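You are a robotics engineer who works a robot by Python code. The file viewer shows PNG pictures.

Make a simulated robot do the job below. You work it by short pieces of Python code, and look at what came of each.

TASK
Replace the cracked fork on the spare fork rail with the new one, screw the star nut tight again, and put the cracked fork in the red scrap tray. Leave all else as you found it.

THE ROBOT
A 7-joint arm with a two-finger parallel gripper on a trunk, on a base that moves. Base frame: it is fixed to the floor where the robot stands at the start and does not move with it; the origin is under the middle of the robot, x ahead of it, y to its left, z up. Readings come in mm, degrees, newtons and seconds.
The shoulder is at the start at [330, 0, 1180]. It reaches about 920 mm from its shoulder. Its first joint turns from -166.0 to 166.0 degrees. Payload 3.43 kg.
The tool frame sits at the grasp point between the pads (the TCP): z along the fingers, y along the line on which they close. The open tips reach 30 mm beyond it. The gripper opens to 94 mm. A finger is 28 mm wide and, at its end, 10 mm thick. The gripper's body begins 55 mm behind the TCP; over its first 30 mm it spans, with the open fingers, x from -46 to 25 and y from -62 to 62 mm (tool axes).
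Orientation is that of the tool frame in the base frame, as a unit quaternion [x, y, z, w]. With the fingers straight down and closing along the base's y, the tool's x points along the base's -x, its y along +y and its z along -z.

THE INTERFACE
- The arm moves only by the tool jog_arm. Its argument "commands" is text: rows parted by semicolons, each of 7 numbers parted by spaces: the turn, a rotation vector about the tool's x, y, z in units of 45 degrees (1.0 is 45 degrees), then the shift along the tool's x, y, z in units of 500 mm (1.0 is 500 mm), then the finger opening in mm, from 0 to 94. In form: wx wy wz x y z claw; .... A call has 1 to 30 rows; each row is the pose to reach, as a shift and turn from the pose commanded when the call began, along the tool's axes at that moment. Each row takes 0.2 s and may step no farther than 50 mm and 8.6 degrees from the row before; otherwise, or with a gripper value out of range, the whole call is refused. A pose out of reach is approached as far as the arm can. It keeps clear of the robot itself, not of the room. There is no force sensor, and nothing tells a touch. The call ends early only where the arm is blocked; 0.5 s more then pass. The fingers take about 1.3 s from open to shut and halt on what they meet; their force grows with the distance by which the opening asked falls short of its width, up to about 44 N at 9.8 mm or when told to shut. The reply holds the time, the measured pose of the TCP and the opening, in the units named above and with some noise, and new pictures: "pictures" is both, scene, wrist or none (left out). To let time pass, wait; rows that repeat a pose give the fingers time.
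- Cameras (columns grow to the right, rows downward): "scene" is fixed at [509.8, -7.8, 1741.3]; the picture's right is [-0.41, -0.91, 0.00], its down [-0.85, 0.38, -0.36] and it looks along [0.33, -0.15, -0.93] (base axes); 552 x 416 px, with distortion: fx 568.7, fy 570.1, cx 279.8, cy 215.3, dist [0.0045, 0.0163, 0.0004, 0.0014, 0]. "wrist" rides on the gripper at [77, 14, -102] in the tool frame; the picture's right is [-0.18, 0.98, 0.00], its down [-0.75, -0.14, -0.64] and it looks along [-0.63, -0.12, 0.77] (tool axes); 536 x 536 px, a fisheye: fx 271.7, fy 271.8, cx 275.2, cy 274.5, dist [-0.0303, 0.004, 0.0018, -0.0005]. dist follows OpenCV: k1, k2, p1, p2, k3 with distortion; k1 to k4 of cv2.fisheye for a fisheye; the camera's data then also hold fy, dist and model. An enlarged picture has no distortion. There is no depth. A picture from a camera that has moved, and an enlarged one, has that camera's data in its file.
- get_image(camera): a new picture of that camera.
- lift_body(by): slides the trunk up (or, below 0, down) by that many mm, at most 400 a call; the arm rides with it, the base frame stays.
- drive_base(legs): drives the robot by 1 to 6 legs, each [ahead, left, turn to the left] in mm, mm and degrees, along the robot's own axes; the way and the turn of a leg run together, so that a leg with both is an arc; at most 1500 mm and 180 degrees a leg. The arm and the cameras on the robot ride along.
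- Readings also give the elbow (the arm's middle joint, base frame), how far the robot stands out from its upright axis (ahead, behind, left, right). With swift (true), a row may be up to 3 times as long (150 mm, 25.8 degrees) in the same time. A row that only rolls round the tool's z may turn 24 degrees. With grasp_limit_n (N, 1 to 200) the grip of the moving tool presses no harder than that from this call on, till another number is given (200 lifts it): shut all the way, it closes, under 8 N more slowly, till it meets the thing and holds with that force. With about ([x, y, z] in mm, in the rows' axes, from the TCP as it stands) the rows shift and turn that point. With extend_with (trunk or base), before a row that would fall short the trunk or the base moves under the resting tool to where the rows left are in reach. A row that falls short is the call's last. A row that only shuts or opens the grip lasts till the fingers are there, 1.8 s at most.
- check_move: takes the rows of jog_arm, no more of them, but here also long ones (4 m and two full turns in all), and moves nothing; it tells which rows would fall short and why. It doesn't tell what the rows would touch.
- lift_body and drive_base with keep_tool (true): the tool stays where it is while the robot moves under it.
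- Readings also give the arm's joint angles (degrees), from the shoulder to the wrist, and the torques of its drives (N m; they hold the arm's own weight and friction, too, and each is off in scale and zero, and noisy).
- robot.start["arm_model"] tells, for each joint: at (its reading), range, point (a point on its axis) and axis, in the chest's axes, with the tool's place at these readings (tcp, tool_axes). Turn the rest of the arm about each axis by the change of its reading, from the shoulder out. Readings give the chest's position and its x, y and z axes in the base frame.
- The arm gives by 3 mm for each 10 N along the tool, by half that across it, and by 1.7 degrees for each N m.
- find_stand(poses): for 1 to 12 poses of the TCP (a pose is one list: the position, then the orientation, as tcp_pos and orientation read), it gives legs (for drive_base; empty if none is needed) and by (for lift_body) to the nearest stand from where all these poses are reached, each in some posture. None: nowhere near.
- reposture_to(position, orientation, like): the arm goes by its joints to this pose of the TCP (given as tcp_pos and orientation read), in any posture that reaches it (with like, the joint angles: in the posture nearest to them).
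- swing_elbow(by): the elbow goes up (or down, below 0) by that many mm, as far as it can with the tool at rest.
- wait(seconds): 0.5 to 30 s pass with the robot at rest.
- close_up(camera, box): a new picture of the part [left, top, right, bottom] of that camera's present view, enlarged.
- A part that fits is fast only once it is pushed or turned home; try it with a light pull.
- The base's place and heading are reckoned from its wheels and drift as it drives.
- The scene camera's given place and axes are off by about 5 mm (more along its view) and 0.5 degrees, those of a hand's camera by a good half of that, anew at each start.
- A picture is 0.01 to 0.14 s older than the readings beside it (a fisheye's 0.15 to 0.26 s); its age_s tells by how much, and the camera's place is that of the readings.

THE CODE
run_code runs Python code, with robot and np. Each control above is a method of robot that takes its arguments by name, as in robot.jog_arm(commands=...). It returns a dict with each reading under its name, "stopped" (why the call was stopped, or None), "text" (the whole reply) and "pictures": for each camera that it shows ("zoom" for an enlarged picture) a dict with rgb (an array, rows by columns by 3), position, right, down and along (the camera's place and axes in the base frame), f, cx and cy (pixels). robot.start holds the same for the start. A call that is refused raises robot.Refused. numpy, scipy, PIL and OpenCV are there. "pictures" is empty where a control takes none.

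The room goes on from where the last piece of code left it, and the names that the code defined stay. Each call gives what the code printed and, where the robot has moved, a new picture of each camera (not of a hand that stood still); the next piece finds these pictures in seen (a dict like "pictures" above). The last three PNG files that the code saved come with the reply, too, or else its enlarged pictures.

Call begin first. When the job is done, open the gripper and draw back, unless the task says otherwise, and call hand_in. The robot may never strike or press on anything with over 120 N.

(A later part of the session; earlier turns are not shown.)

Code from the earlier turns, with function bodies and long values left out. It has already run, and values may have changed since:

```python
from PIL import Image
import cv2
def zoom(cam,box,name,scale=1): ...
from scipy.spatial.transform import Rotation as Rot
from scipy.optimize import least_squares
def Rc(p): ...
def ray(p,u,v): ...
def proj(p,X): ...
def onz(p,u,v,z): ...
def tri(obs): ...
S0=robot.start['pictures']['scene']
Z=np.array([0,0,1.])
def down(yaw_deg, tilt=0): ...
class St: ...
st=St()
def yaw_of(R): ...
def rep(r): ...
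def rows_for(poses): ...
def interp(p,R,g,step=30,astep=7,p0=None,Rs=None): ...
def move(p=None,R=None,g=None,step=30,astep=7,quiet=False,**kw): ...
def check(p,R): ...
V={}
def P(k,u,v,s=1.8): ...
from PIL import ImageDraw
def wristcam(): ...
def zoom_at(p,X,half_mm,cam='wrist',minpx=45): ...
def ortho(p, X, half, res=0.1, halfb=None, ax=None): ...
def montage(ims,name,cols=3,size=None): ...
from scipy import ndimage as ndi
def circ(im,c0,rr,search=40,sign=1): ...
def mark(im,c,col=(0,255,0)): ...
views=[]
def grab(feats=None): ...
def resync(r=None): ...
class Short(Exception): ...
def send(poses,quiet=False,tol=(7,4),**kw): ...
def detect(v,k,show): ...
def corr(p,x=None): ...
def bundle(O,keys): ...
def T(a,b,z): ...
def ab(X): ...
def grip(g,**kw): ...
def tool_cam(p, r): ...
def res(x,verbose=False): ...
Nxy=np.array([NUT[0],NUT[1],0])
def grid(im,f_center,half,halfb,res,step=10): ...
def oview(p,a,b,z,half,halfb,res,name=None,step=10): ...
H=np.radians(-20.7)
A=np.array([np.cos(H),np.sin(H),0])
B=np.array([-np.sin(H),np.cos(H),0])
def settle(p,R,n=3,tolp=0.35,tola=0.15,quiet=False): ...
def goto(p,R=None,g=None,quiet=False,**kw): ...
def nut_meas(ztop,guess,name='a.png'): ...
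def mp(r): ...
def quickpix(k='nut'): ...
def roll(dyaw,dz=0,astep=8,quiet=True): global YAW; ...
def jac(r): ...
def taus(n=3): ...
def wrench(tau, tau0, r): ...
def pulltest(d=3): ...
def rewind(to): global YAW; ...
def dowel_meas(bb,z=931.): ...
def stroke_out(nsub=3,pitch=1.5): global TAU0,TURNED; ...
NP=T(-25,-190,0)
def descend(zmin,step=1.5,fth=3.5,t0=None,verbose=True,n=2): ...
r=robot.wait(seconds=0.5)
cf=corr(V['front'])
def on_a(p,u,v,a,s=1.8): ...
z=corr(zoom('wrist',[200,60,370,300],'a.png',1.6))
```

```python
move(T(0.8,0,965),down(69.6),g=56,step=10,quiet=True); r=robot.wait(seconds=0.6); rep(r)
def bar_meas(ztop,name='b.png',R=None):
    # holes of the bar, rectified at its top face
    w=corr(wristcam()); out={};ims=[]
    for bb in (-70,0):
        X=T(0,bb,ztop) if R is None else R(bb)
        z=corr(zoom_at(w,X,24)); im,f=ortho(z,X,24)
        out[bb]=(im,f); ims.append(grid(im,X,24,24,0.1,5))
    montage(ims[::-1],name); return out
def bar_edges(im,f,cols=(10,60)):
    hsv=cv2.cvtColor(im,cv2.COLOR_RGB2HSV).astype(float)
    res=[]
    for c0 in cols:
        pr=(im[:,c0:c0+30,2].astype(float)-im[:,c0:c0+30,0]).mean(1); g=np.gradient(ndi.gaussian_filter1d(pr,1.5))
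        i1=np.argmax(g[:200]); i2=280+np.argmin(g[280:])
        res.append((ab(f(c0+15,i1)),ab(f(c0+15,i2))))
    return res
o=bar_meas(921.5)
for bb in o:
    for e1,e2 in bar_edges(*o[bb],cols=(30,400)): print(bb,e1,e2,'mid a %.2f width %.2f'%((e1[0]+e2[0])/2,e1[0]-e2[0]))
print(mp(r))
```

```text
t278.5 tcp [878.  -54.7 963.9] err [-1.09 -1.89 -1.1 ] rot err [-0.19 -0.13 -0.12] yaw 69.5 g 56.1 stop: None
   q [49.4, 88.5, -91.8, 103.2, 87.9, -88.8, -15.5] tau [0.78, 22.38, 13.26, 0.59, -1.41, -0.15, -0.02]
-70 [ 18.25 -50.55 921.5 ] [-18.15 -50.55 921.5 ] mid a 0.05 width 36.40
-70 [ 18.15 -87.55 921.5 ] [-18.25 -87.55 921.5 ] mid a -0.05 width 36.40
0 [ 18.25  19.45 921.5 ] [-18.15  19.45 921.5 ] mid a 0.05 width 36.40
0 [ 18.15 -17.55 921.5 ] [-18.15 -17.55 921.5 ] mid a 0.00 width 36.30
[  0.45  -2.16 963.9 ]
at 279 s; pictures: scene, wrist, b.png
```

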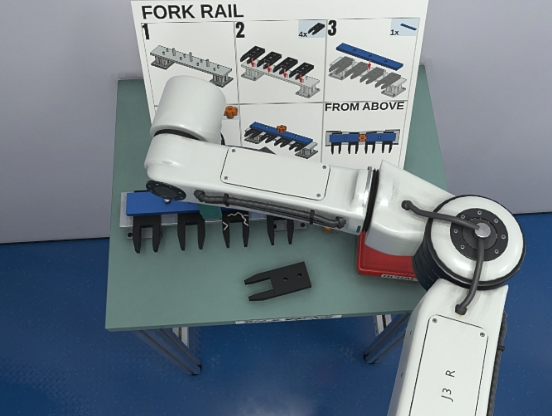

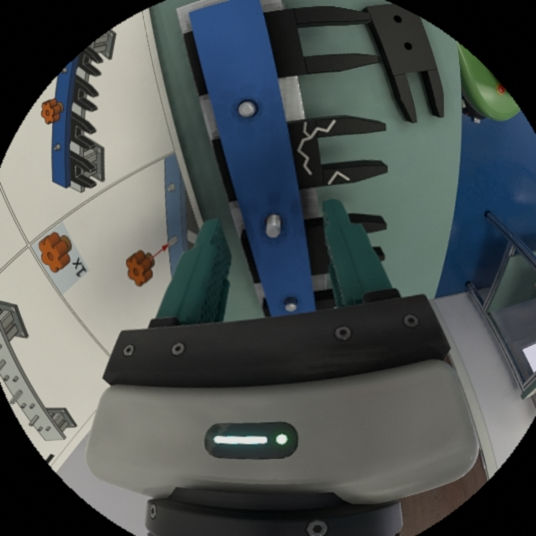

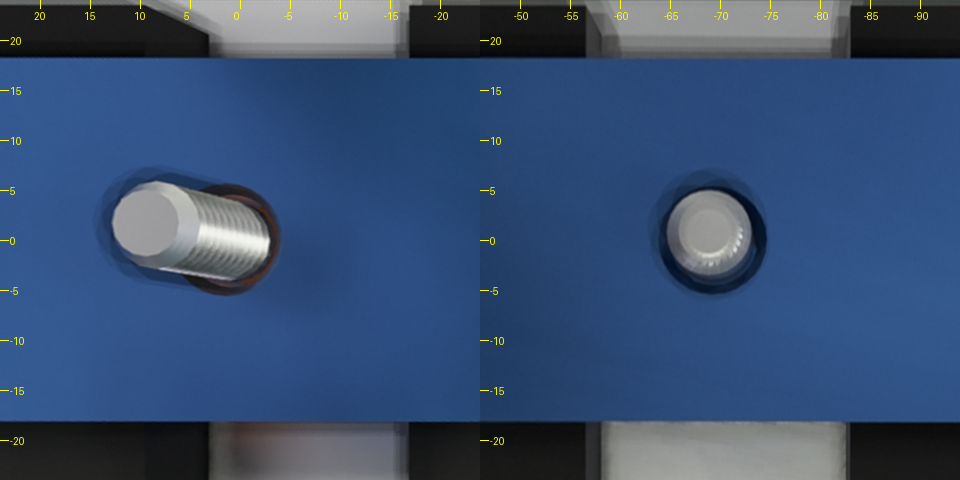

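```python
t0,r=taus(2)
move(T(0.6,2.0,950),step=7,quiet=True); move(T(0.6,2.0,944),step=3,quiet=True); t,r=taus(2); rep(r); print(wrench(t,t0,r))
o=bar_meas(921.5,'a.png')
for bb in o:
    for e1,e2 in bar_edges(*o[bb],cols=(30,400)): print(bb,e1,e2,'mid a %.2f width %.2f'%((e1[0]+e2[0])/2,e1[0]-e2[0]))
print(mp(r))
zoom('wrist',[200,170,360,330],'b.png',1.6);
```

```text
t282.3 tcp [879.2 -51.8 944.3] err [-0.41 -0.94  0.3 ] rot err [-0.28 -0.2  -0.22] yaw 69.4 g 56.1 stop: None
   q [49.0, 86.7, -93.2, 102.5, 85.8, -87.7, -15.6] tau [0.62, 22.43, 13.27, 0.75, -1.4, -0.11, -0.01]
[ 1.52  0.54 -0.54 -0.14  0.29 -0.02]
-70 [ 17.55 -50.55 921.5 ] [-18.85 -50.55 921.5 ] mid a -0.65 width 36.40
-70 [ 17.55 -87.55 921.5 ] [-18.75 -87.55 921.5 ] mid a -0.60 width 36.30
0 [ 17.35  19.45 921.5 ] [-18.85  19.45 921.5 ] mid a -0.75 width 36.20
0 [ 17.35 -17.55 921.5 ] [-18.85 -17.55 921.5 ] mid a -0.75 width 36.20
[  0.55   0.98 944.3 ]
at 282 s; pictures: scene, wrist, a.png, b.png
```

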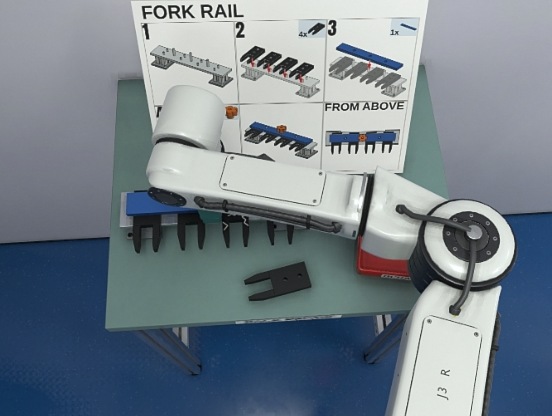

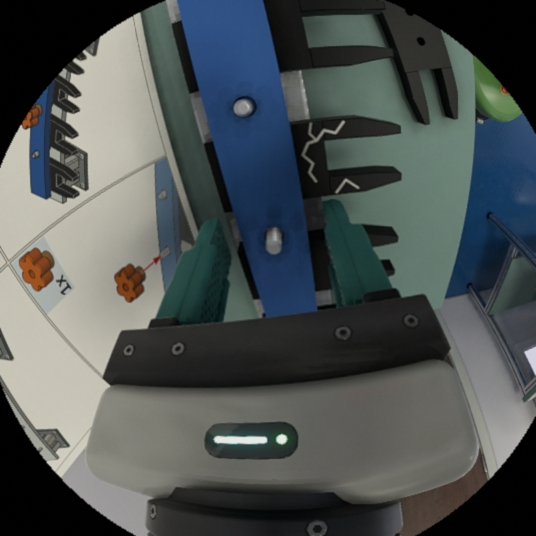

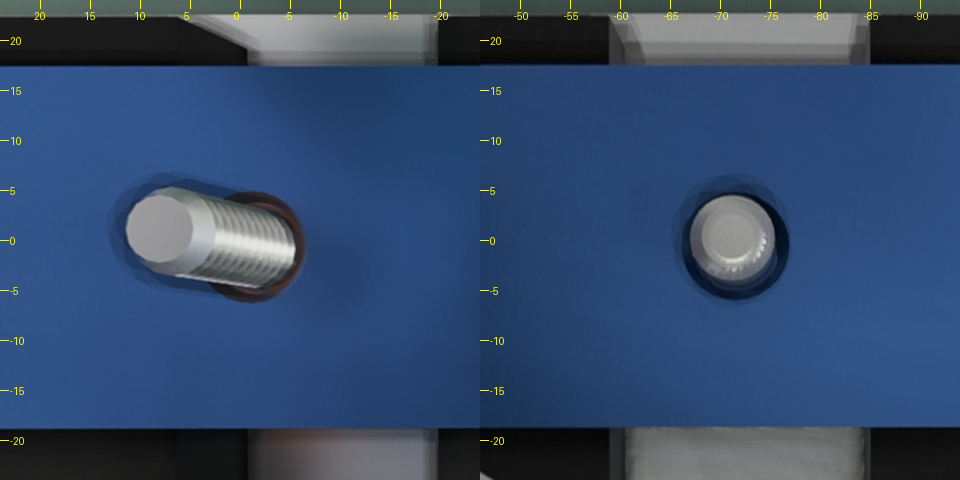

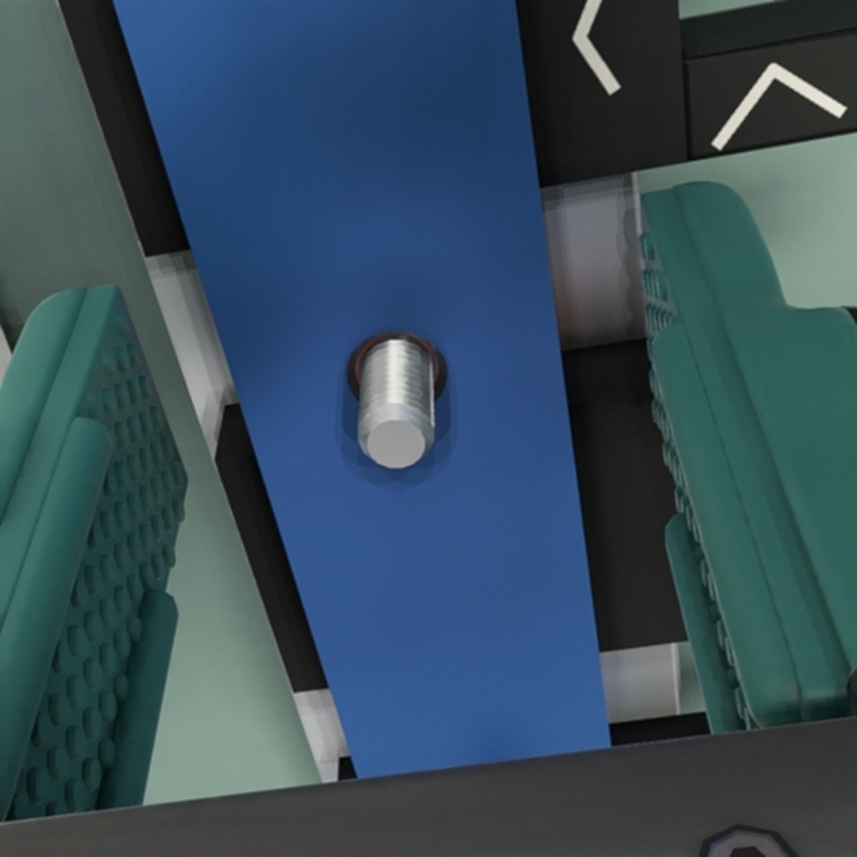

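```python
move(st.p-A*0.8-B*1.4-Z*0.7,quiet=True); t0,r=taus(3); rep(r)
r=grip(0); t,r=taus(2); print(wrench(t,t0,r))
o=bar_meas(921.5,'a.png')
BAR_GRIP=dict(cmd=st.p.copy(),meas=np.array(r['tcp_pos']),R=st.R,w=wristcam(),z=robot.close_up(camera='wrist',box=[170,40,380,300])['pictures']['zoom'],r=r)
for dz in (2,2,2,3,3,4,4,4,5):
    move(st.p+Z*dz,quiet=True,step=3); t,r=taus(1); W=wrench(t,t0,r); print(mp(r),W)
    if W[2]<-14: print('binding'); break
```

```text
t284.2 tcp [876.8 -52.8 945.1] err [-1.56 -0.91  1.8 ] rot err [-0.28 -0.2  -0.22] yaw 69.4 g 56.1 stop: None
   q [49.2, 86.7, -93.3, 102.8, 85.8, -87.7, -15.6] tau [0.63, 22.31, 13.44, 0.75, -1.49, -0.1, -0.03]
t286.0 tcp [877.5 -51.3 944. ] err [-0.86  0.59  0.7 ] rot err [-0.19 -0.13 -0.28] yaw 69.3 g 35.7 stop: None
   q [49.1, 86.7, -93.2, 102.7, 85.9, -87.8, -15.6] tau [0.38, 21.48, 12.61, 0.49, -1.41, -0.01, 0.0]
[ 0.2  -0.04  1.58 -0.04  0.12 -0.  ]
[ -1.17   0.44 944.  ] [-1.08  0.51 -2.02  0.4  -0.1   0.05]
[ -0.51  -0.17 947.1 ] [ 1.01  0.95 -3.77  0.    0.22 -0.02]
[ -0.26  -0.82 948.1 ] [ 2.13  0.35 -3.27 -0.07  0.01  0.04]
[ -0.21  -0.69 951.7 ] [ 0.6   0.32 -2.44 -0.03  0.2   0.04]
[ -0.08   0.1  954.4 ] [ 0.49  0.25 -2.67 -0.05  0.18  0.03]
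[ -1.16   0.98 957.6 ] [ 1.94  0.21 -3.34 -0.07 -0.39  0.04]
[  0.4   -0.04 961.8 ] [-0.12 -0.01 -2.9   0.    0.05 -0.03]
[ -0.62  -0.74 966.  ] [ 2.51 -0.05 -4.56 -0.03 -0.33 -0.01]
[ -1.9    1.23 971.2 ] [ 0.68  0.07 -2.98  0.    0.19  0.04]
at 297 s; pictures: scene, wrist, a.png
```

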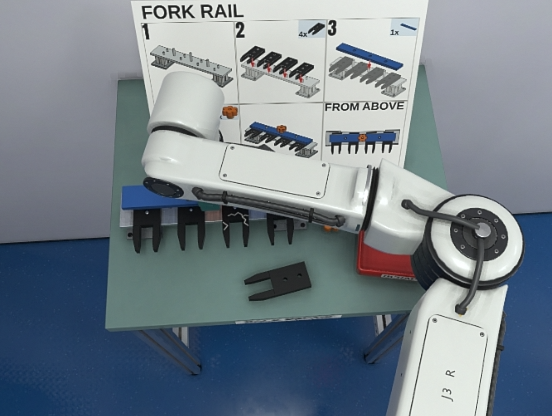

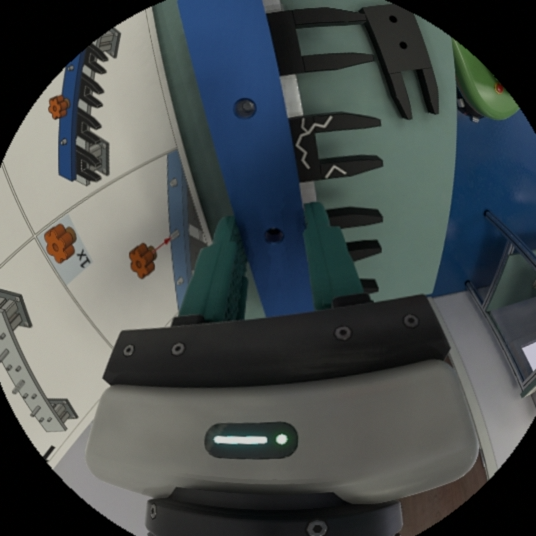

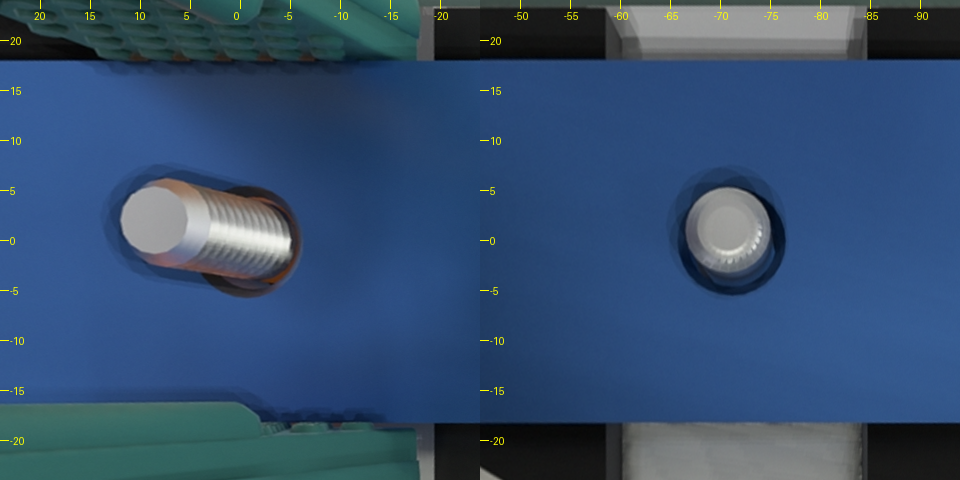

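```python
BAR_ABOVE=dict(z=robot.close_up(camera='wrist',box=[170,40,380,300])['pictures']['zoom'],r=r)
move(T(0,0,1000),step=10,quiet=True)
BP=T(-140,108,0)
check(BP+Z*882,st.R)
move(BP+Z*1000,step=15,quiet=True); move(BP+Z*905,step=12); r=robot.wait(seconds=0.5); print(r['elbow'])
```

```text
every row is in reach
t303.1 tcp [788.1  99.  903.8] err [ 2.55  1.01 -1.2 ] rot err [-0.25 -0.04 -0.28] yaw 69.3 g 35.7 stop: None
   q [40.3, 80.1, -99.1, 119.7, 76.8, -87.4, 11.2] tau [0.91, 20.1, 13.83, 2.31, -1.71, -0.06, 0.03]
[630.5, -207.2, 1135.0]
at 304 s; pictures: scene, wrist, 642_zoom.png
```

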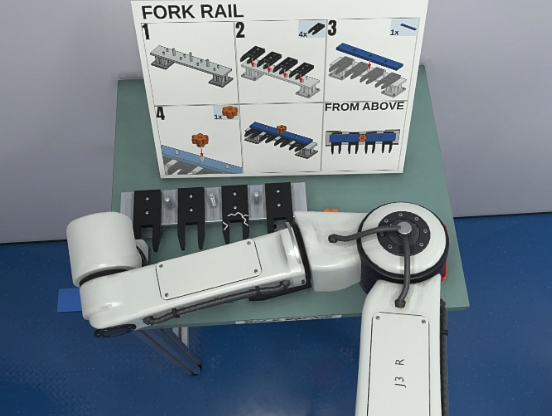

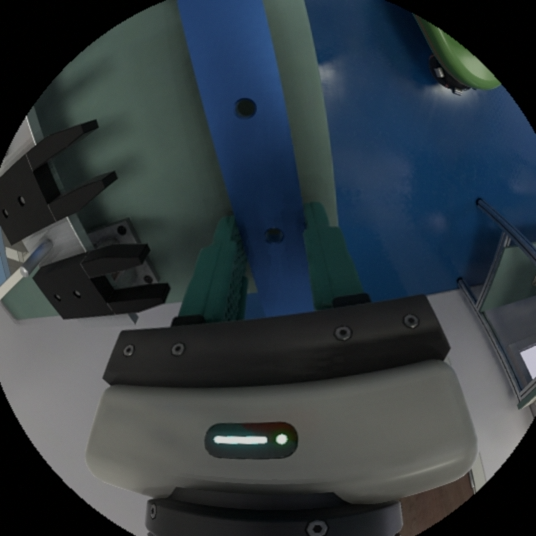

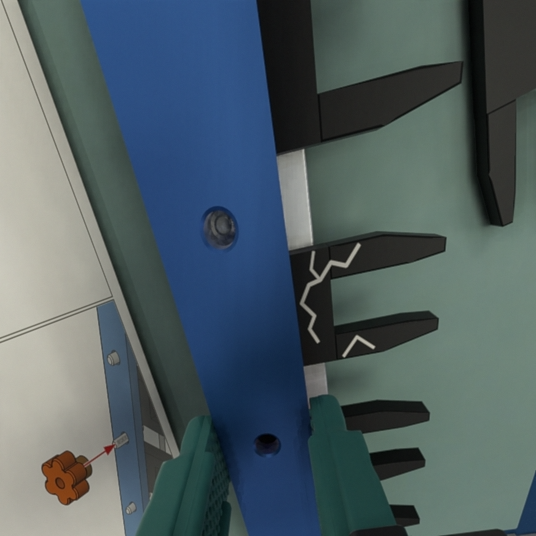

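```python
move(BP+Z*889,step=6,quiet=True)
hit,r,t0=descend(876,fth=4)
print(hit)
if hit:
    BAR_PARK=dict(cmd=st.p.copy(),meas=np.array(r['tcp_pos']),R=st.R,z=robot.close_up(camera='wrist',box=[170,40,380,300])['pictures']['zoom'],r=r)
    grip(41); r=grip(52)
    zoom('wrist',[170,40,380,300],'a.png',1.6)
```

```text
cmd z 887.5 tcp [-139.3   108.27  888.2 ] W [-0.39 -0.06  0.34  0.02 -0.09 -0.01]
cmd z 886.0 tcp [-139.92  110.18  887.3 ] W [ 0.14 -0.05  0.06  0.    0.05  0.01]
cmd z 884.5 tcp [-140.22  109.    884.5 ] W [ 0.2   0.38 -0.54 -0.06 -0.01 -0.02]
cmd z 883.0 tcp [-139.28  108.5   883.7 ] W [ 0.35  0.32 -0.05 -0.07  0.09  0.01]
cmd z 881.5 tcp [-140.79  109.96  883.2 ] W [ 0.62  1.4   3.96 -0.46  0.41 -0.05]
cmd z 880.0 tcp [-140.63  109.8   883.2 ] W [ 0.24 -0.19  7.37 -0.17  0.36  0.07]
True
t316.6 tcp [785.3  98.3 880.2] err [-0.25  0.31  0.2 ] rot err [-0.25 -0.04 -0.38] yaw 69.2 g 40.7 stop: None
   q [40.3, 78.0, -102.1, 118.4, 73.6, -85.5, 10.8] tau [0.46, 19.1, 12.68, 1.98, -1.37, -0.11, 0.01]
t318.0 tcp [785.7  98.1 880.2] err [0.15 0.11 0.2 ] rot err [-0.25 -0.04 -0.38] yaw 69.2 g 51.7 stop: None
   q [40.3, 78.0, -102.1, 118.4, 73.6, -85.5, 10.7] tau [0.14, 18.34, 11.78, 2.34, -1.01, 0.02, -0.02]
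at 318 s; pictures: scene, wrist, a.png
```

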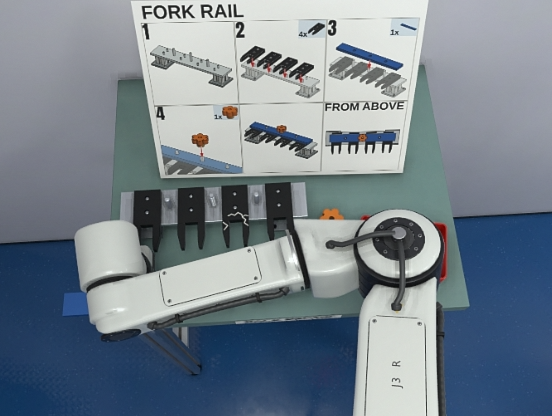

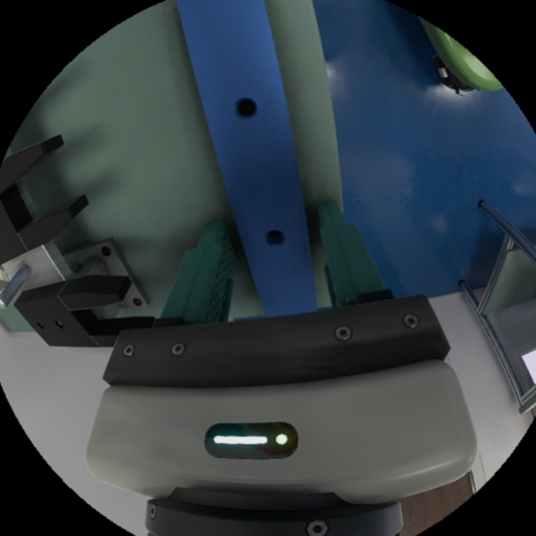

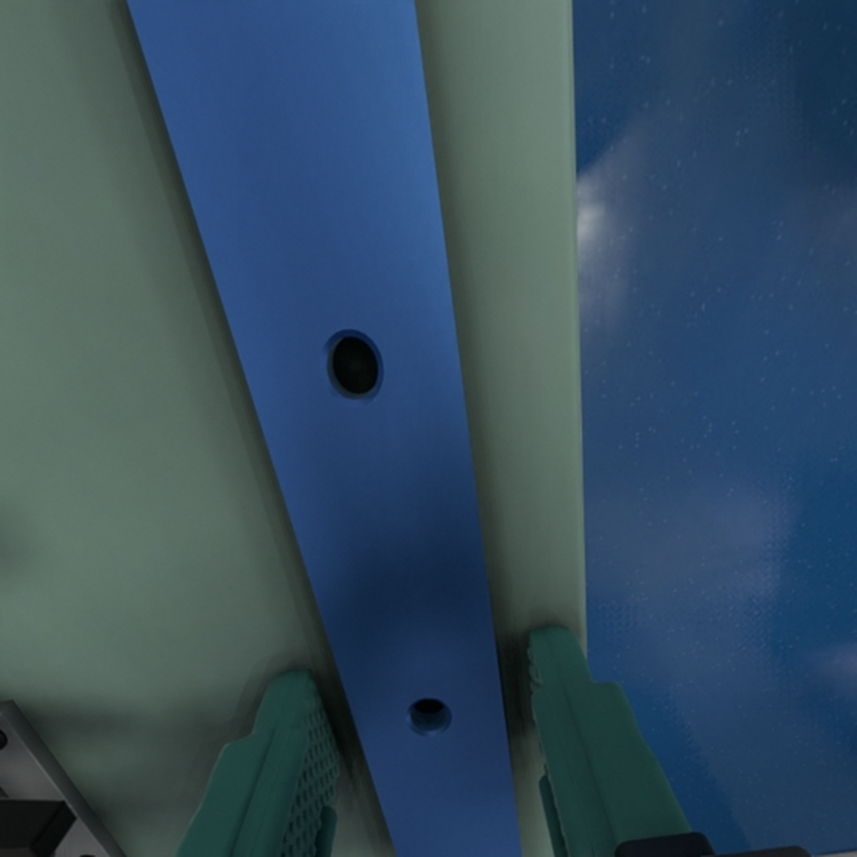

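```python
move(BP+Z*900,step=6,quiet=True); move(BP+Z*1000,step=20,quiet=True)
move(T(-24,-35,1000),down(159.5),g=52,astep=7,quiet=True)
move(T(-24,-35,975),step=10,quiet=True); r=robot.wait(seconds=0.6); rep(r); print(r['elbow'])
w=corr(wristcam()); z=corr(zoom('wrist',[130,90,420,310],'a.png',1.6))
oview(z,-20,-35,911.5,65,110,0.18,'b.png');
```

```text
t325.3 tcp [842.2 -77.3 975. ] err [-1.32 -0.52  0.  ] rot err [ 0.11 -0.02 -0.12] yaw 159.4 g 51.8 stop: None
   q [56.1, 84.3, -90.8, 110.5, 84.4, -91.0, -104.9] tau [0.36, 21.37, 13.31, 1.05, -1.42, -0.13, -0.02]
[566.9, -285.1, 1177.4]
at 325 s; pictures: scene, wrist, a.png, b.png
```

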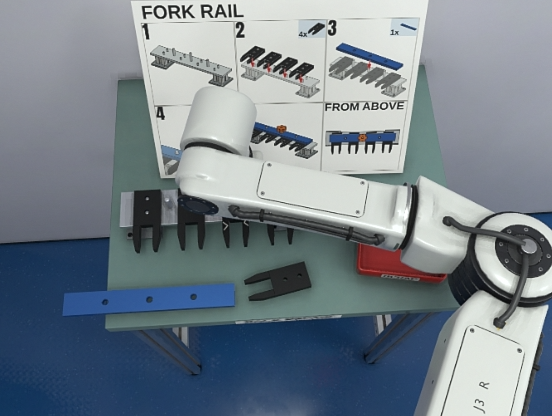

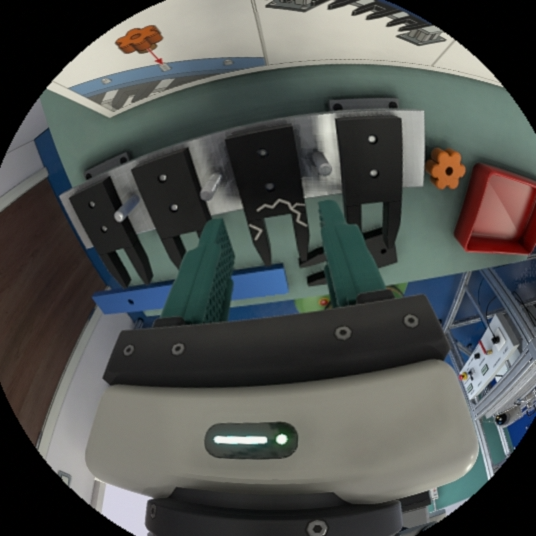

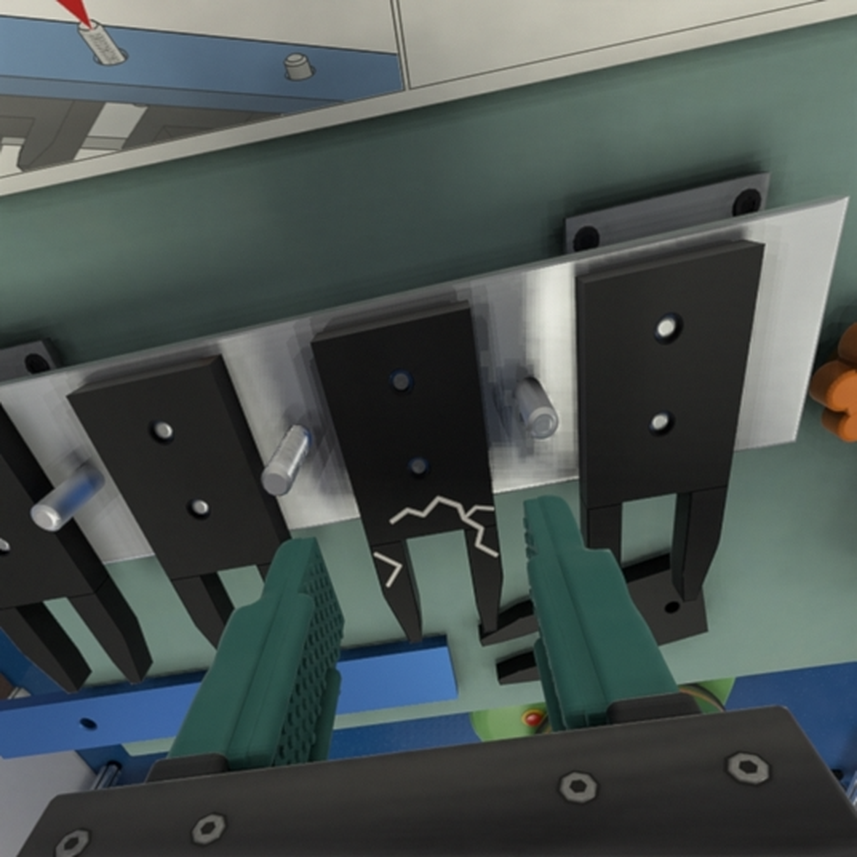

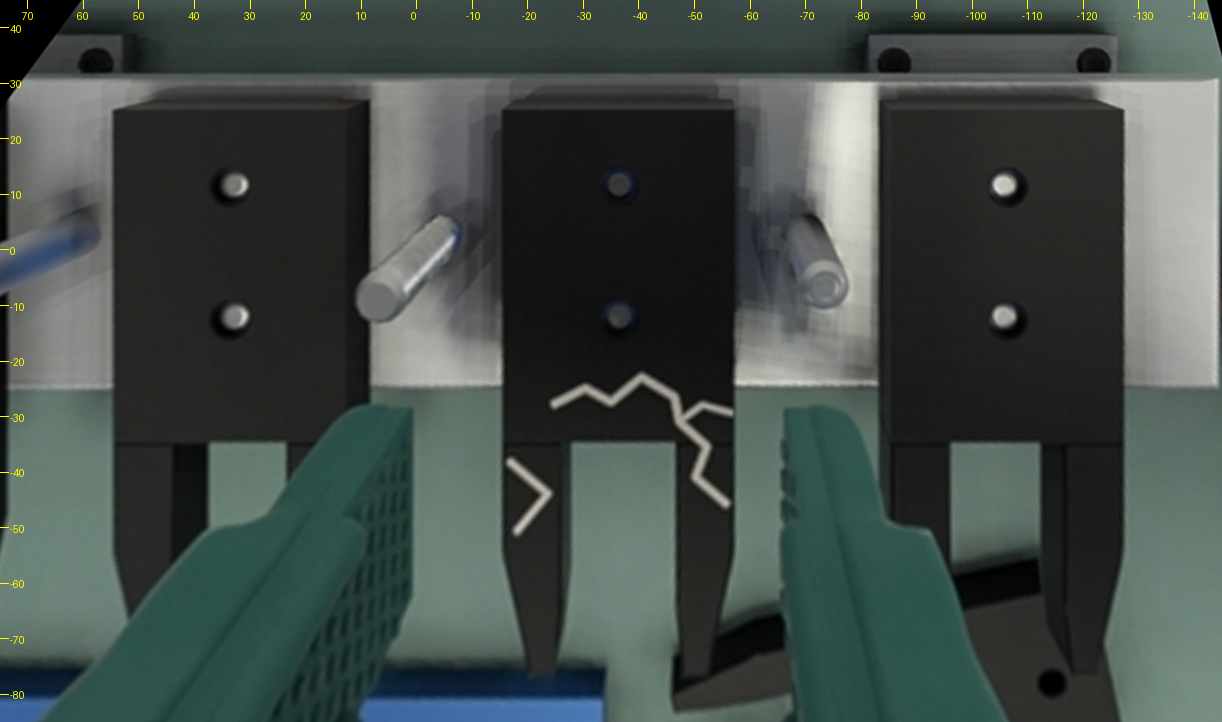

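```python
def seg(p,q,n):
    p=np.array(p,float);q=np.array(q,float); t=(q-p)/np.linalg.norm(q-p)
    return [(p+(q-p)*s,t) for s in np.linspace(0,1,n)]
def cir(c,r,n):
    return [(np.array([c[0]+r*np.cos(a),c[1]+r*np.sin(a),c[2]]),np.array([-np.sin(a),np.cos(a),0])) for a in np.linspace(0,2*np.pi,n,endpoint=False)]
def fork_model(b0=0,sides=(1,-1),rear=True,holes=True,crotch=True,a_lo=-30):
    m=[]
    for s in sides: m+=seg((22,b0+21*s,0),(a_lo,b0+21*s,0),16)
    if rear: m+=seg((25,b0-18,0),(25,b0+18,0),10)
    if crotch: m+=seg((-35,b0-7,0),(-35,b0+7,0),8)
    if holes: m+=cir((12,b0,0),3.65,14)+cir((-12,b0,0),3.65,14)
    return m
def pose_R(x):   # x: a,b,z,yaw(from A),rot about a,rot about b
    Rm=Rot.from_euler('z',np.degrees(H)+x[3],degrees=True)
    if len(x)>4: Rm=Rm*Rot.from_rotvec([x[4],x[5],0],degrees=True)
    return Rm
def place(x,Pm): return T(x[0],x[1],x[2])+pose_R(x).apply(Pm)
def edgefit(pics,model,x0,rng=(2.0,1.0,0.6),prior=None,free=None,show=None):
    # pics: corrected zoom pictures; each model point uses the first picture that holds it
    Pm=np.array([m[0] for m in model]);Tm=np.array([m[1] for m in model]); x=np.array(x0,float); x0=x.copy()
    prior=np.array([50,50,50,50,.3,.3][:len(x)] if prior is None else prior,float)
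    G=[ndi.gaussian_filter(np.log(p['rgb'].astype(float)+12),(0.9,0.9,0)) for p in pics]
    for rg in rng:
        X=place(x,Pm);X2=place(x,Pm+Tm*.2); ms=[]
        used=np.zeros(len(Pm),bool)
        for ip,p in enumerate(pics):
            uv=proj(p,X);tv=proj(p,X2)-uv; tv/=np.linalg.norm(tv,axis=1)[:,None]; nv=np.c_[-tv[:,1],tv[:,0]]
            sc=p['f']/np.linalg.norm(X-p['position'],axis=1)
            Hh,Ww=p['rgb'].shape[:2]
            for i in range(len(Pm)):
                if used[i] or not(12<uv[i,0]<Ww-12 and 12<uv[i,1]<Hh-12): continue
                used[i]=True
                s=np.arange(-rg*sc[i]-1,rg*sc[i]+1.01,.25)
                pr=np.zeros((len(s),3))
                for o in(-1,0,1):
                    c=uv[i]+s[:,None]*nv[i]+o*tv[i]
                    pr+=np.array([ndi.map_coordinates(G[ip][...,k],[c[:,1],c[:,0]],order=1) for k in range(3)]).T/3
                g=np.linalg.norm(pr[4:]-pr[:-4],axis=1); ss=s[2:-2]
                j=np.argmax(g)
                if j in(0,len(g)-1) or g[j]<0.02: continue
                k=slice(max(0,j-2),j+3); wv=g[k]-g[k].min()+1e-9
                ms.append((ip,i,uv[i]+(ss[k]@wv/wv.sum())*nv[i],nv[i],sc[i]))
        I_=np.array([m[1] for m in ms]);IP=np.array([m[0] for m in ms]);U=np.array([m[2] for m in ms]);N=np.array([m[3] for m in ms]);S=np.array([m[4] for m in ms])
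        def f(xx):
            X=place(xx,Pm[I_]); e=np.zeros(len(ms))
            for ip,p in enumerate(pics):
                k=IP==ip
                if k.any(): e[k]=((proj(p,X[k])-U[k])*N[k]).sum(1)/S[k]
            return np.r_[e,(xx-x0)/prior*0.1]
        s=least_squares(f,x,loss='soft_l1' if rg>0.8 else 'cauchy',f_scale=0.12); x=s.x
    e=s.fun[:len(ms)]
    if show is not None:
        for ip,p in enumerate(pics):
            I=Image.fromarray((255*(p['rgb']/255.)**0.6).astype(np.uint8));d=ImageDraw.Draw(I)
            for u in proj(p,place(x,Pm)): d.point([tuple(u+.5)],fill=(255,0,0)); d.ellipse([u[0]-.5,u[1]-.5,u[0]+1.5,u[1]+1.5],fill=(255,0,0))
            show.append(I)
    return x,'n %d/%d med %.2f in %.2f'%(len(ms),len(Pm),np.median(abs(e)),(abs(e)<.2).mean())
def rail_pics(w):
    return [corr(zoom_at(w,T(-5,bb,911.5),34)) for bb in (35,-105)]
RAILM=fork_model(35,sides=(1,))+fork_model(-105,sides=(-1,))
def rail_fit(w,x0=(0,0,911.5,0),show=None):
    return edgefit(rail_pics(w),RAILM,x0,show=show)
w=corr(wristcam()); show=[]
xr,info=rail_fit(w,(-0.3,-1.3,911.5,0),show); print('rail',xr,info)
zp=corr(zoom_at(w,T(-5,-35,911.5),34))
xf,info=edgefit([zp],fork_model(),(-0.3,-36.3,911.5,0),show=show); print('fork',xf,info)
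montage(show,'a.png')
```

```text
rail [  0.22  -1.39 911.65  -0.  ] n 91/124 med 0.03 in 0.84
fork [  0.19 -36.39 911.6    0.05] n 63/78 med 0.03 in 0.81
at 325 s; pictures: a.png
```

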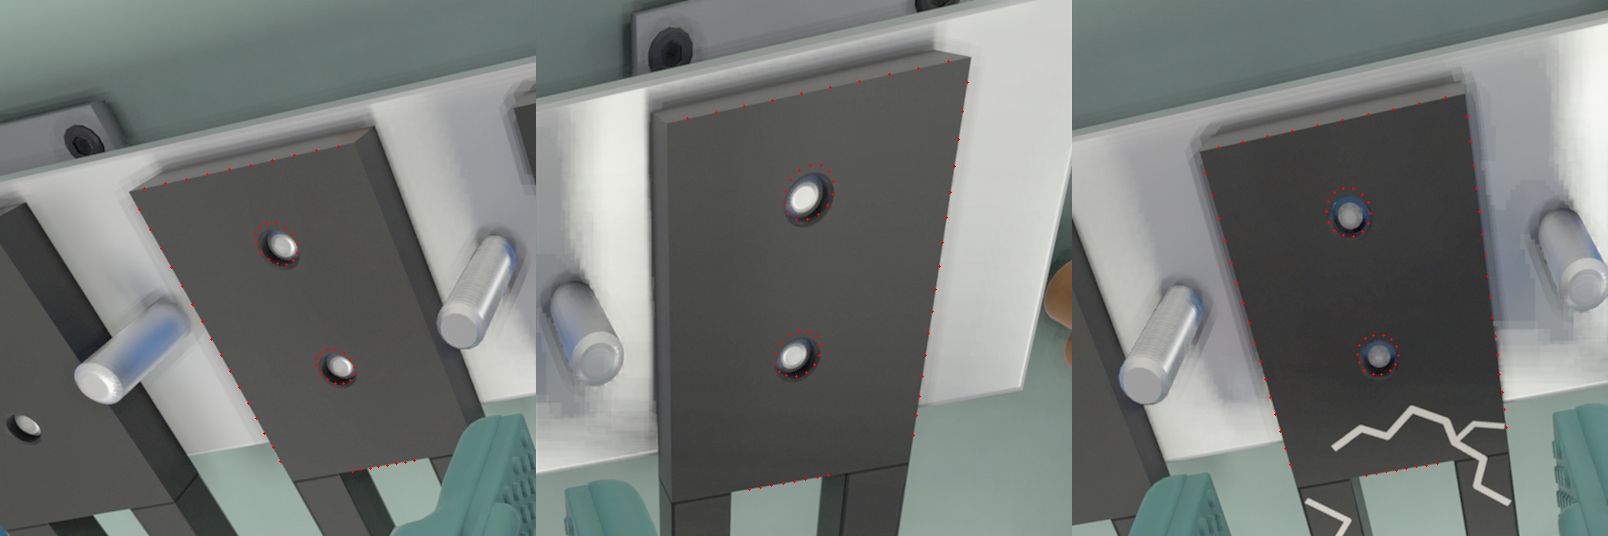

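```python
def fork_model(b0=0,sides=(1,-1),rear=True,holes=True,crotch=True,a_lo=-30):
    m=[]
    for s in sides: m+=seg((23,b0+21*s,0),(a_lo,b0+21*s,0),16)
    if rear: m+=seg((26,b0-18,0),(26,b0+18,0),10)
    if crotch: m+=seg((-34,b0-7,0),(-34,b0+7,0),8)
    if holes: m+=cir((12,b0,0),3.65,14)+cir((-12,b0,0),3.65,14)
    return m
RAILM=fork_model(35,sides=(1,))+fork_model(-105,sides=(-1,))
def look(xf0,xr0=(-0.3,-0.5,911.5,0),name='a.png',a_lo=-30,tilt=False):
    r=robot.wait(seconds=0.6); st.last=r; w=corr(wristcam()); show=[]
    xr,i1=edgefit(rail_pics(w),RAILM,xr0,rng=(3,2,1,.6),show=show)
    zp=corr(zoom_at(w,place(xf0,[-5,0,0]),34))
    xf,i2=edgefit([zp],fork_model(a_lo=a_lo),xf0,rng=(3,2,1,.6),show=show)
    montage([show[0],show[2],show[1]],name)
    print('tcp',mp(r),'cmd',ab(st.p),'| rail',xr,i1,'| fork',xf,i2)
    return xr,xf,r
move(T(-24,-35,950),step=8,quiet=True)
xr,xf,r=look((-0.5,-36,911.5,0)); print('fork rel tcp',xf[:3]-mp(r))
```

```text
tcp [-26.98 -35.08 949.6 ] cmd [-24. -35. 950.] | rail [  0.8    0.17 911.74   0.05] n 109/124 med 0.04 in 0.83 | fork [  0.81 -34.85 911.58   0.09] n 69/78 med 0.04 in 0.78
fork rel tcp [ 27.79   0.23 -38.02]
at 327 s; pictures: scene, wrist, a.png
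```

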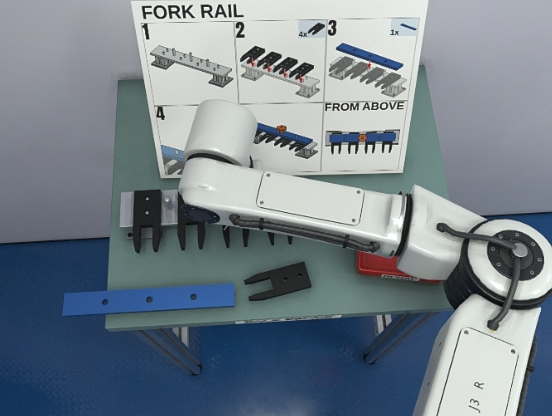

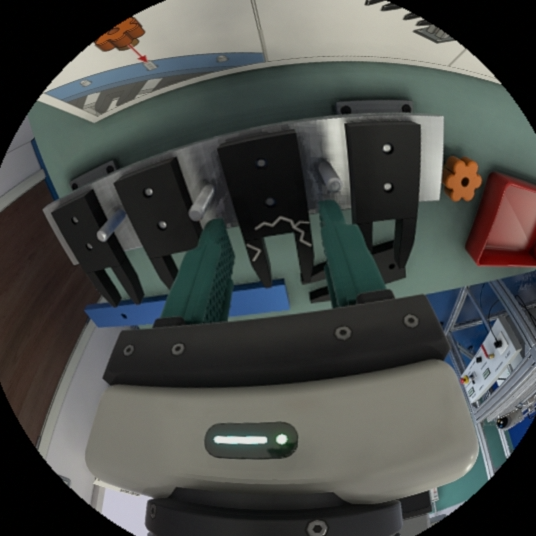

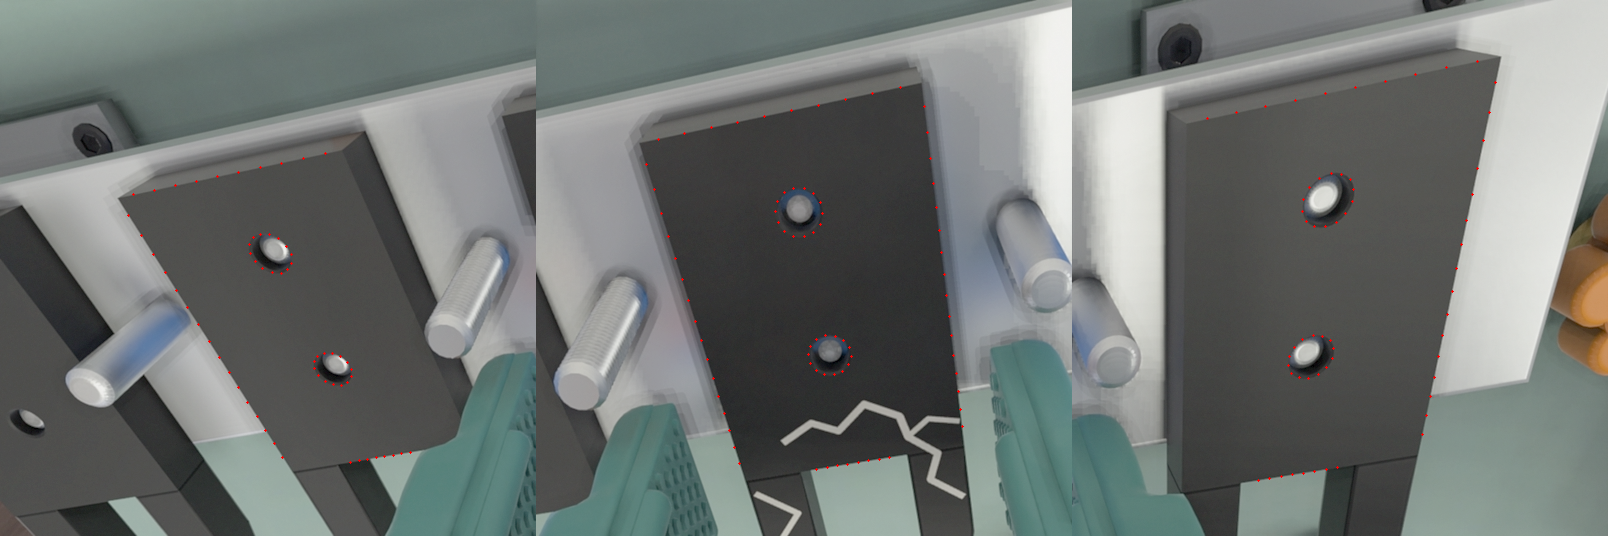

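```python
t0,r=taus(2)
move(T(-22.5,-35,940),step=5,quiet=True); move(T(-22.5,-35,933),step=3,quiet=True); t,r=taus(2); print(wrench(t,t0,r))
xr,xf,r=look((0.3,-35.5,911.5,0)); print('fork rel tcp',xf[:3]-mp(r))
t0,r=taus(2)
r=grip(0); t,r=taus(2); print(wrench(t,t0,r))
xr,xf,r=look(xf,xr,a_lo=-5); print('fork rel tcp',xf[:3]-mp(r)); OLD_SEAT=(xr,xf,r,st.p.copy())
for dz in (2,2,2,2,3,3,4):
    move(st.p+Z*dz,quiet=True,step=3); t,r=taus(1); W=wrench(t,t0,r); print(mp(r),W)
    if W[2]<-14: print('binding'); break
```

```text
[ 0.25 -0.1  -0.57  0.06  0.01 -0.02]
tcp [-23.63 -36.59 933.7 ] cmd [-22.5 -35.  933. ] | rail [  1.1   -0.13 913.91  -0.01] n 110/124 med 0.03 in 0.83 | fork [  1.07 -35.05 913.78   0.03] n 70/78 med 0.04 in 0.80
fork rel tcp [ 24.7    1.54 -19.92]
t334.8 tcp [843.9 -77.6 933.7] err [-1.02 -0.29  0.7 ] rot err [ 0.09 -0.13 -0.12] yaw 159.4 g 41.3 stop: None
   q [56.0, 81.5, -94.9, 109.3, 80.3, -88.0, -105.7] tau [1.3, 21.76, 13.09, 0.68, -1.77, -0.82, 0.05]
[-0.33  1.77 -0.89  0.41  0.04  0.04]
tcp [-23.35 -35.63 933.8 ] cmd [-22.5 -35.  933. ] | rail [ -0.15  -0.33 913.16   0.03] n 101/124 med 0.03 in 0.83 | fork [ -0.03 -35.63 913.39   0.31] n 69/78 med 0.04 in 0.80
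fork rel tcp [ 23.32   0.   -20.41]
[-24.86 -35.88 933.  ] [-0.05  2.16 -1.68  0.34  0.05  0.07]
[-24.76 -35.31 936.5 ] [ 0.29  2.58 -1.43  0.29  0.13  0.02]
[-25.42 -36.09 939.2 ] [-0.46  0.41 -0.96  0.16 -0.01  0.04]
[-24.08 -34.84 940.5 ] [-0.9  -0.08 -0.86  0.07  0.13  0.01]
[-22.93 -35.9  942.5 ] [-0.76 -0.27 -0.25  0.05 -0.11 -0.03]
[-24.76 -33.6  947.  ] [-0.37 -0.01 -0.28 -0.01 -0.02 -0.01]
[-22.45 -36.04 950.5 ] [-0.4  -0.06 -0.39  0.04 -0.07  0.03]
at 344 s; pictures: scene, wrist, a.png
```

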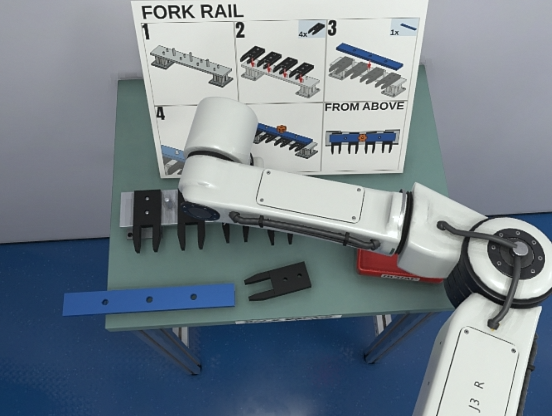

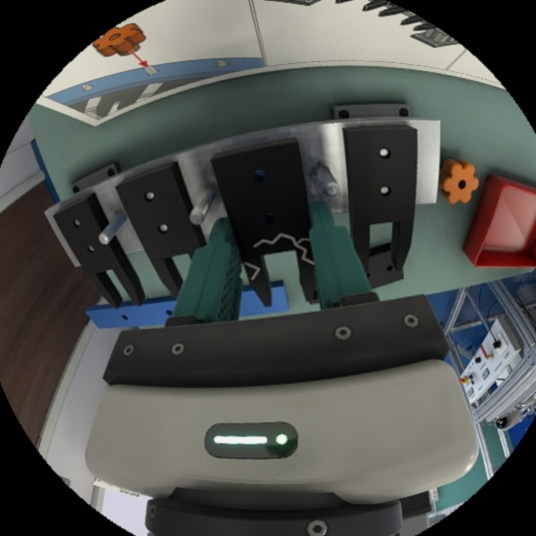

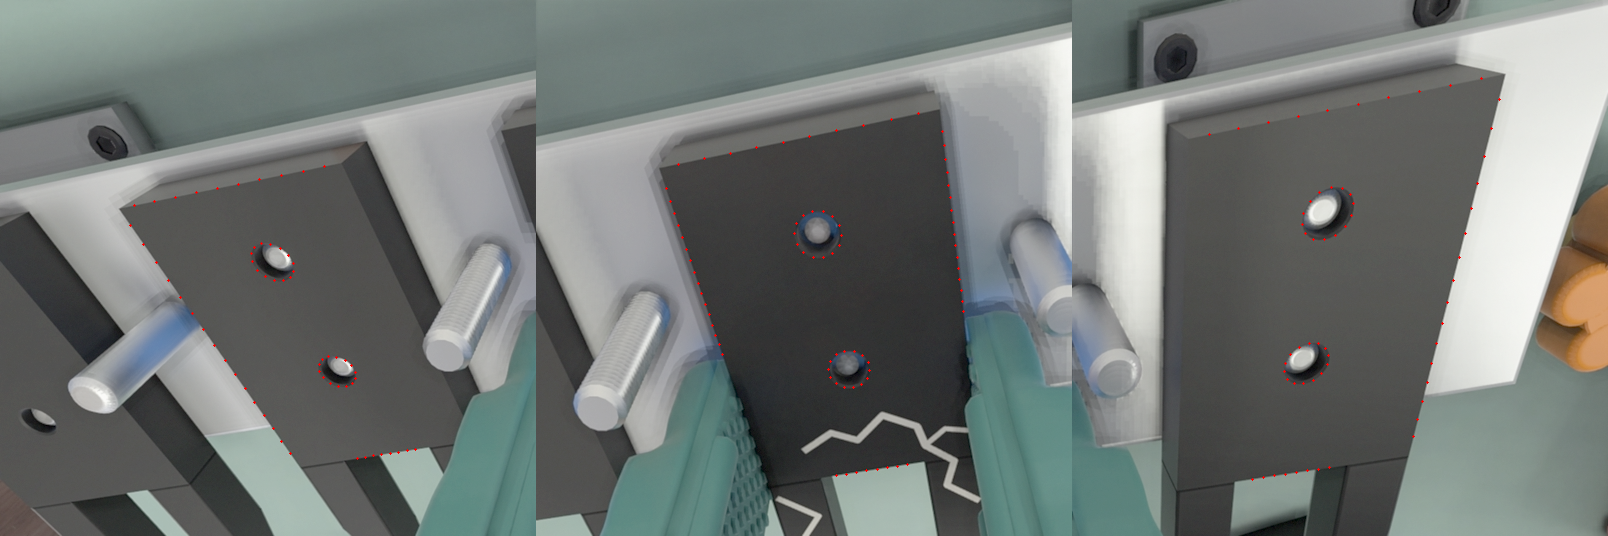

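```python
move(T(-24,-35,1000),step=12,quiet=True)
TP=T(-80,-300,0)
move(T(-80,-260,990),down(60.3),step=20,astep=7,quiet=True); r=robot.wait(seconds=0.6); rep(r); print(r['elbow'])
V['tr1']=corr(zoom('wrist',[140,10,420,300],'a.png',1.6))
move(T(-80,-300,945),step=15,quiet=True); r=robot.wait(seconds=0.6); rep(r); print(r['elbow'])
V['tr2']=corr(zoom('wrist',[120,30,440,330],'b.png',1.6))
```

```text
t349.2 tcp [ 707.5 -265.7  990.8] err [-4.1   1.76  0.8 ] rot err [-0.14 -0.21 -0.3 ] yaw 60.0 g 41.3 stop: None
   q [88.3, 82.3, -88.5, 123.2, 84.1, -95.3, -25.6] tau [0.5, 19.6, 12.96, 1.09, -1.46, -0.11, -0.02]
[379.9, -368.9, 1165.9]
t351.4 tcp [ 695.8 -305.1  945.5] err [-1.66 -0.22  0.5 ] rot err [-0.14 -0.21 -0.3 ] yaw 60.0 g 41.3 stop: None
   q [92.1, 78.8, -93.3, 119.2, 78.3, -92.4, -32.8] tau [0.35, 19.66, 13.01, 1.81, -1.47, -0.12, 0.0]
[353.3, -367.1, 1142.7]
at 351 s; pictures: scene, wrist, a.png, b.png
```

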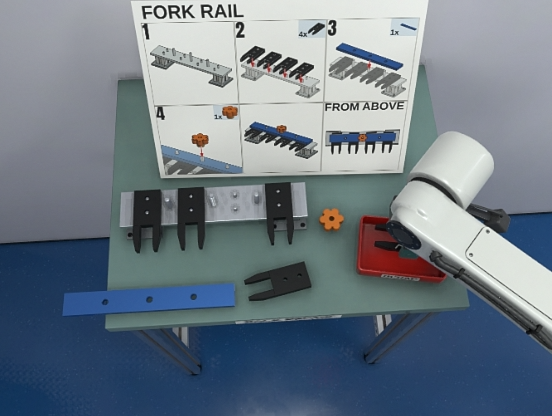

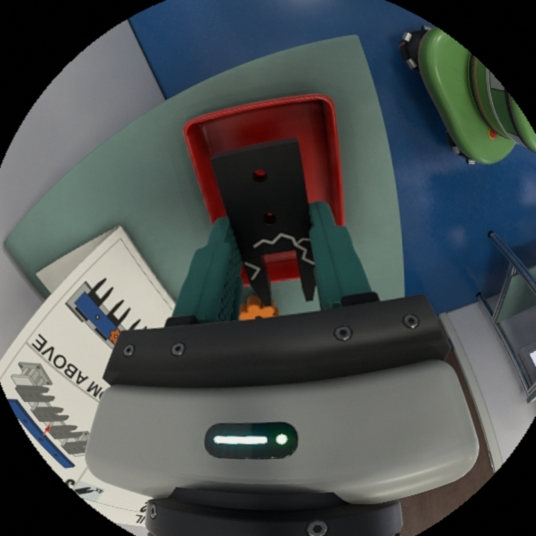

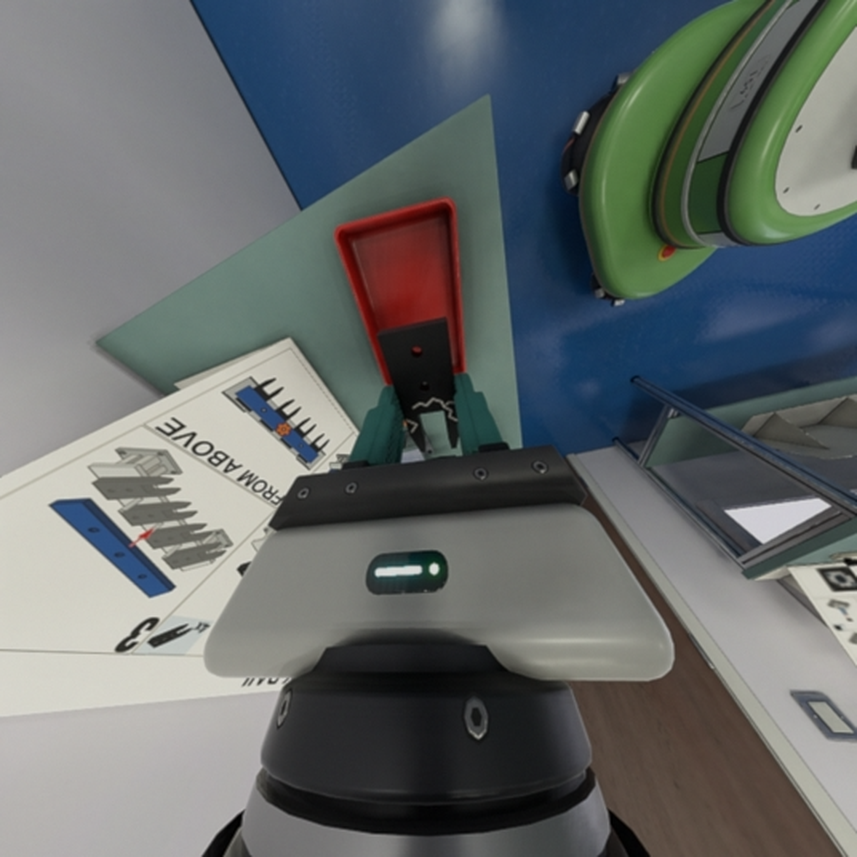

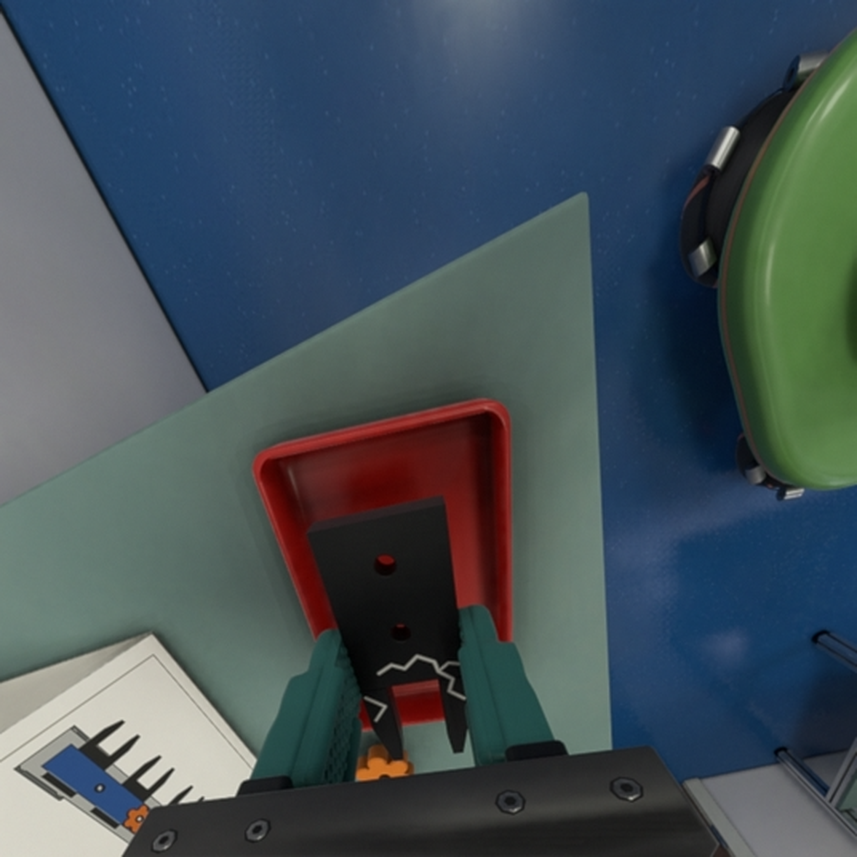

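```python
c1=tri([P('tr1',338,229,1.6),P('tr2',258,457,1.6)]); c2=tri([P('tr1',452,201,1.6),P('tr2',502,403,1.6)])
print(ab(c1[0]),c1[1],ab(c2[0]),c2[1])
zr=(c1[0][2]+c2[0][2])/2
I1,f=oview(V['tr2'],-80,-300,zr,70,95,0.3)
I2,f=oview(corr(views[13]['w']),-80,-300,zr,70,95,0.3)
I3,f=oview(S0,-80,-300,zr,70,95,0.3)
I4,f=oview(corr(views[0]['w']),-80,-300,zr,70,95,0.3)
montage([I1,I2,I3,I4],'a.png',cols=2)
```

```text
[ -51.31 -374.98  876.93] [0.19 0.19] [-138.41 -359.3   875.2 ] [0.95 0.95]
at 351 s; pictures: a.png
```

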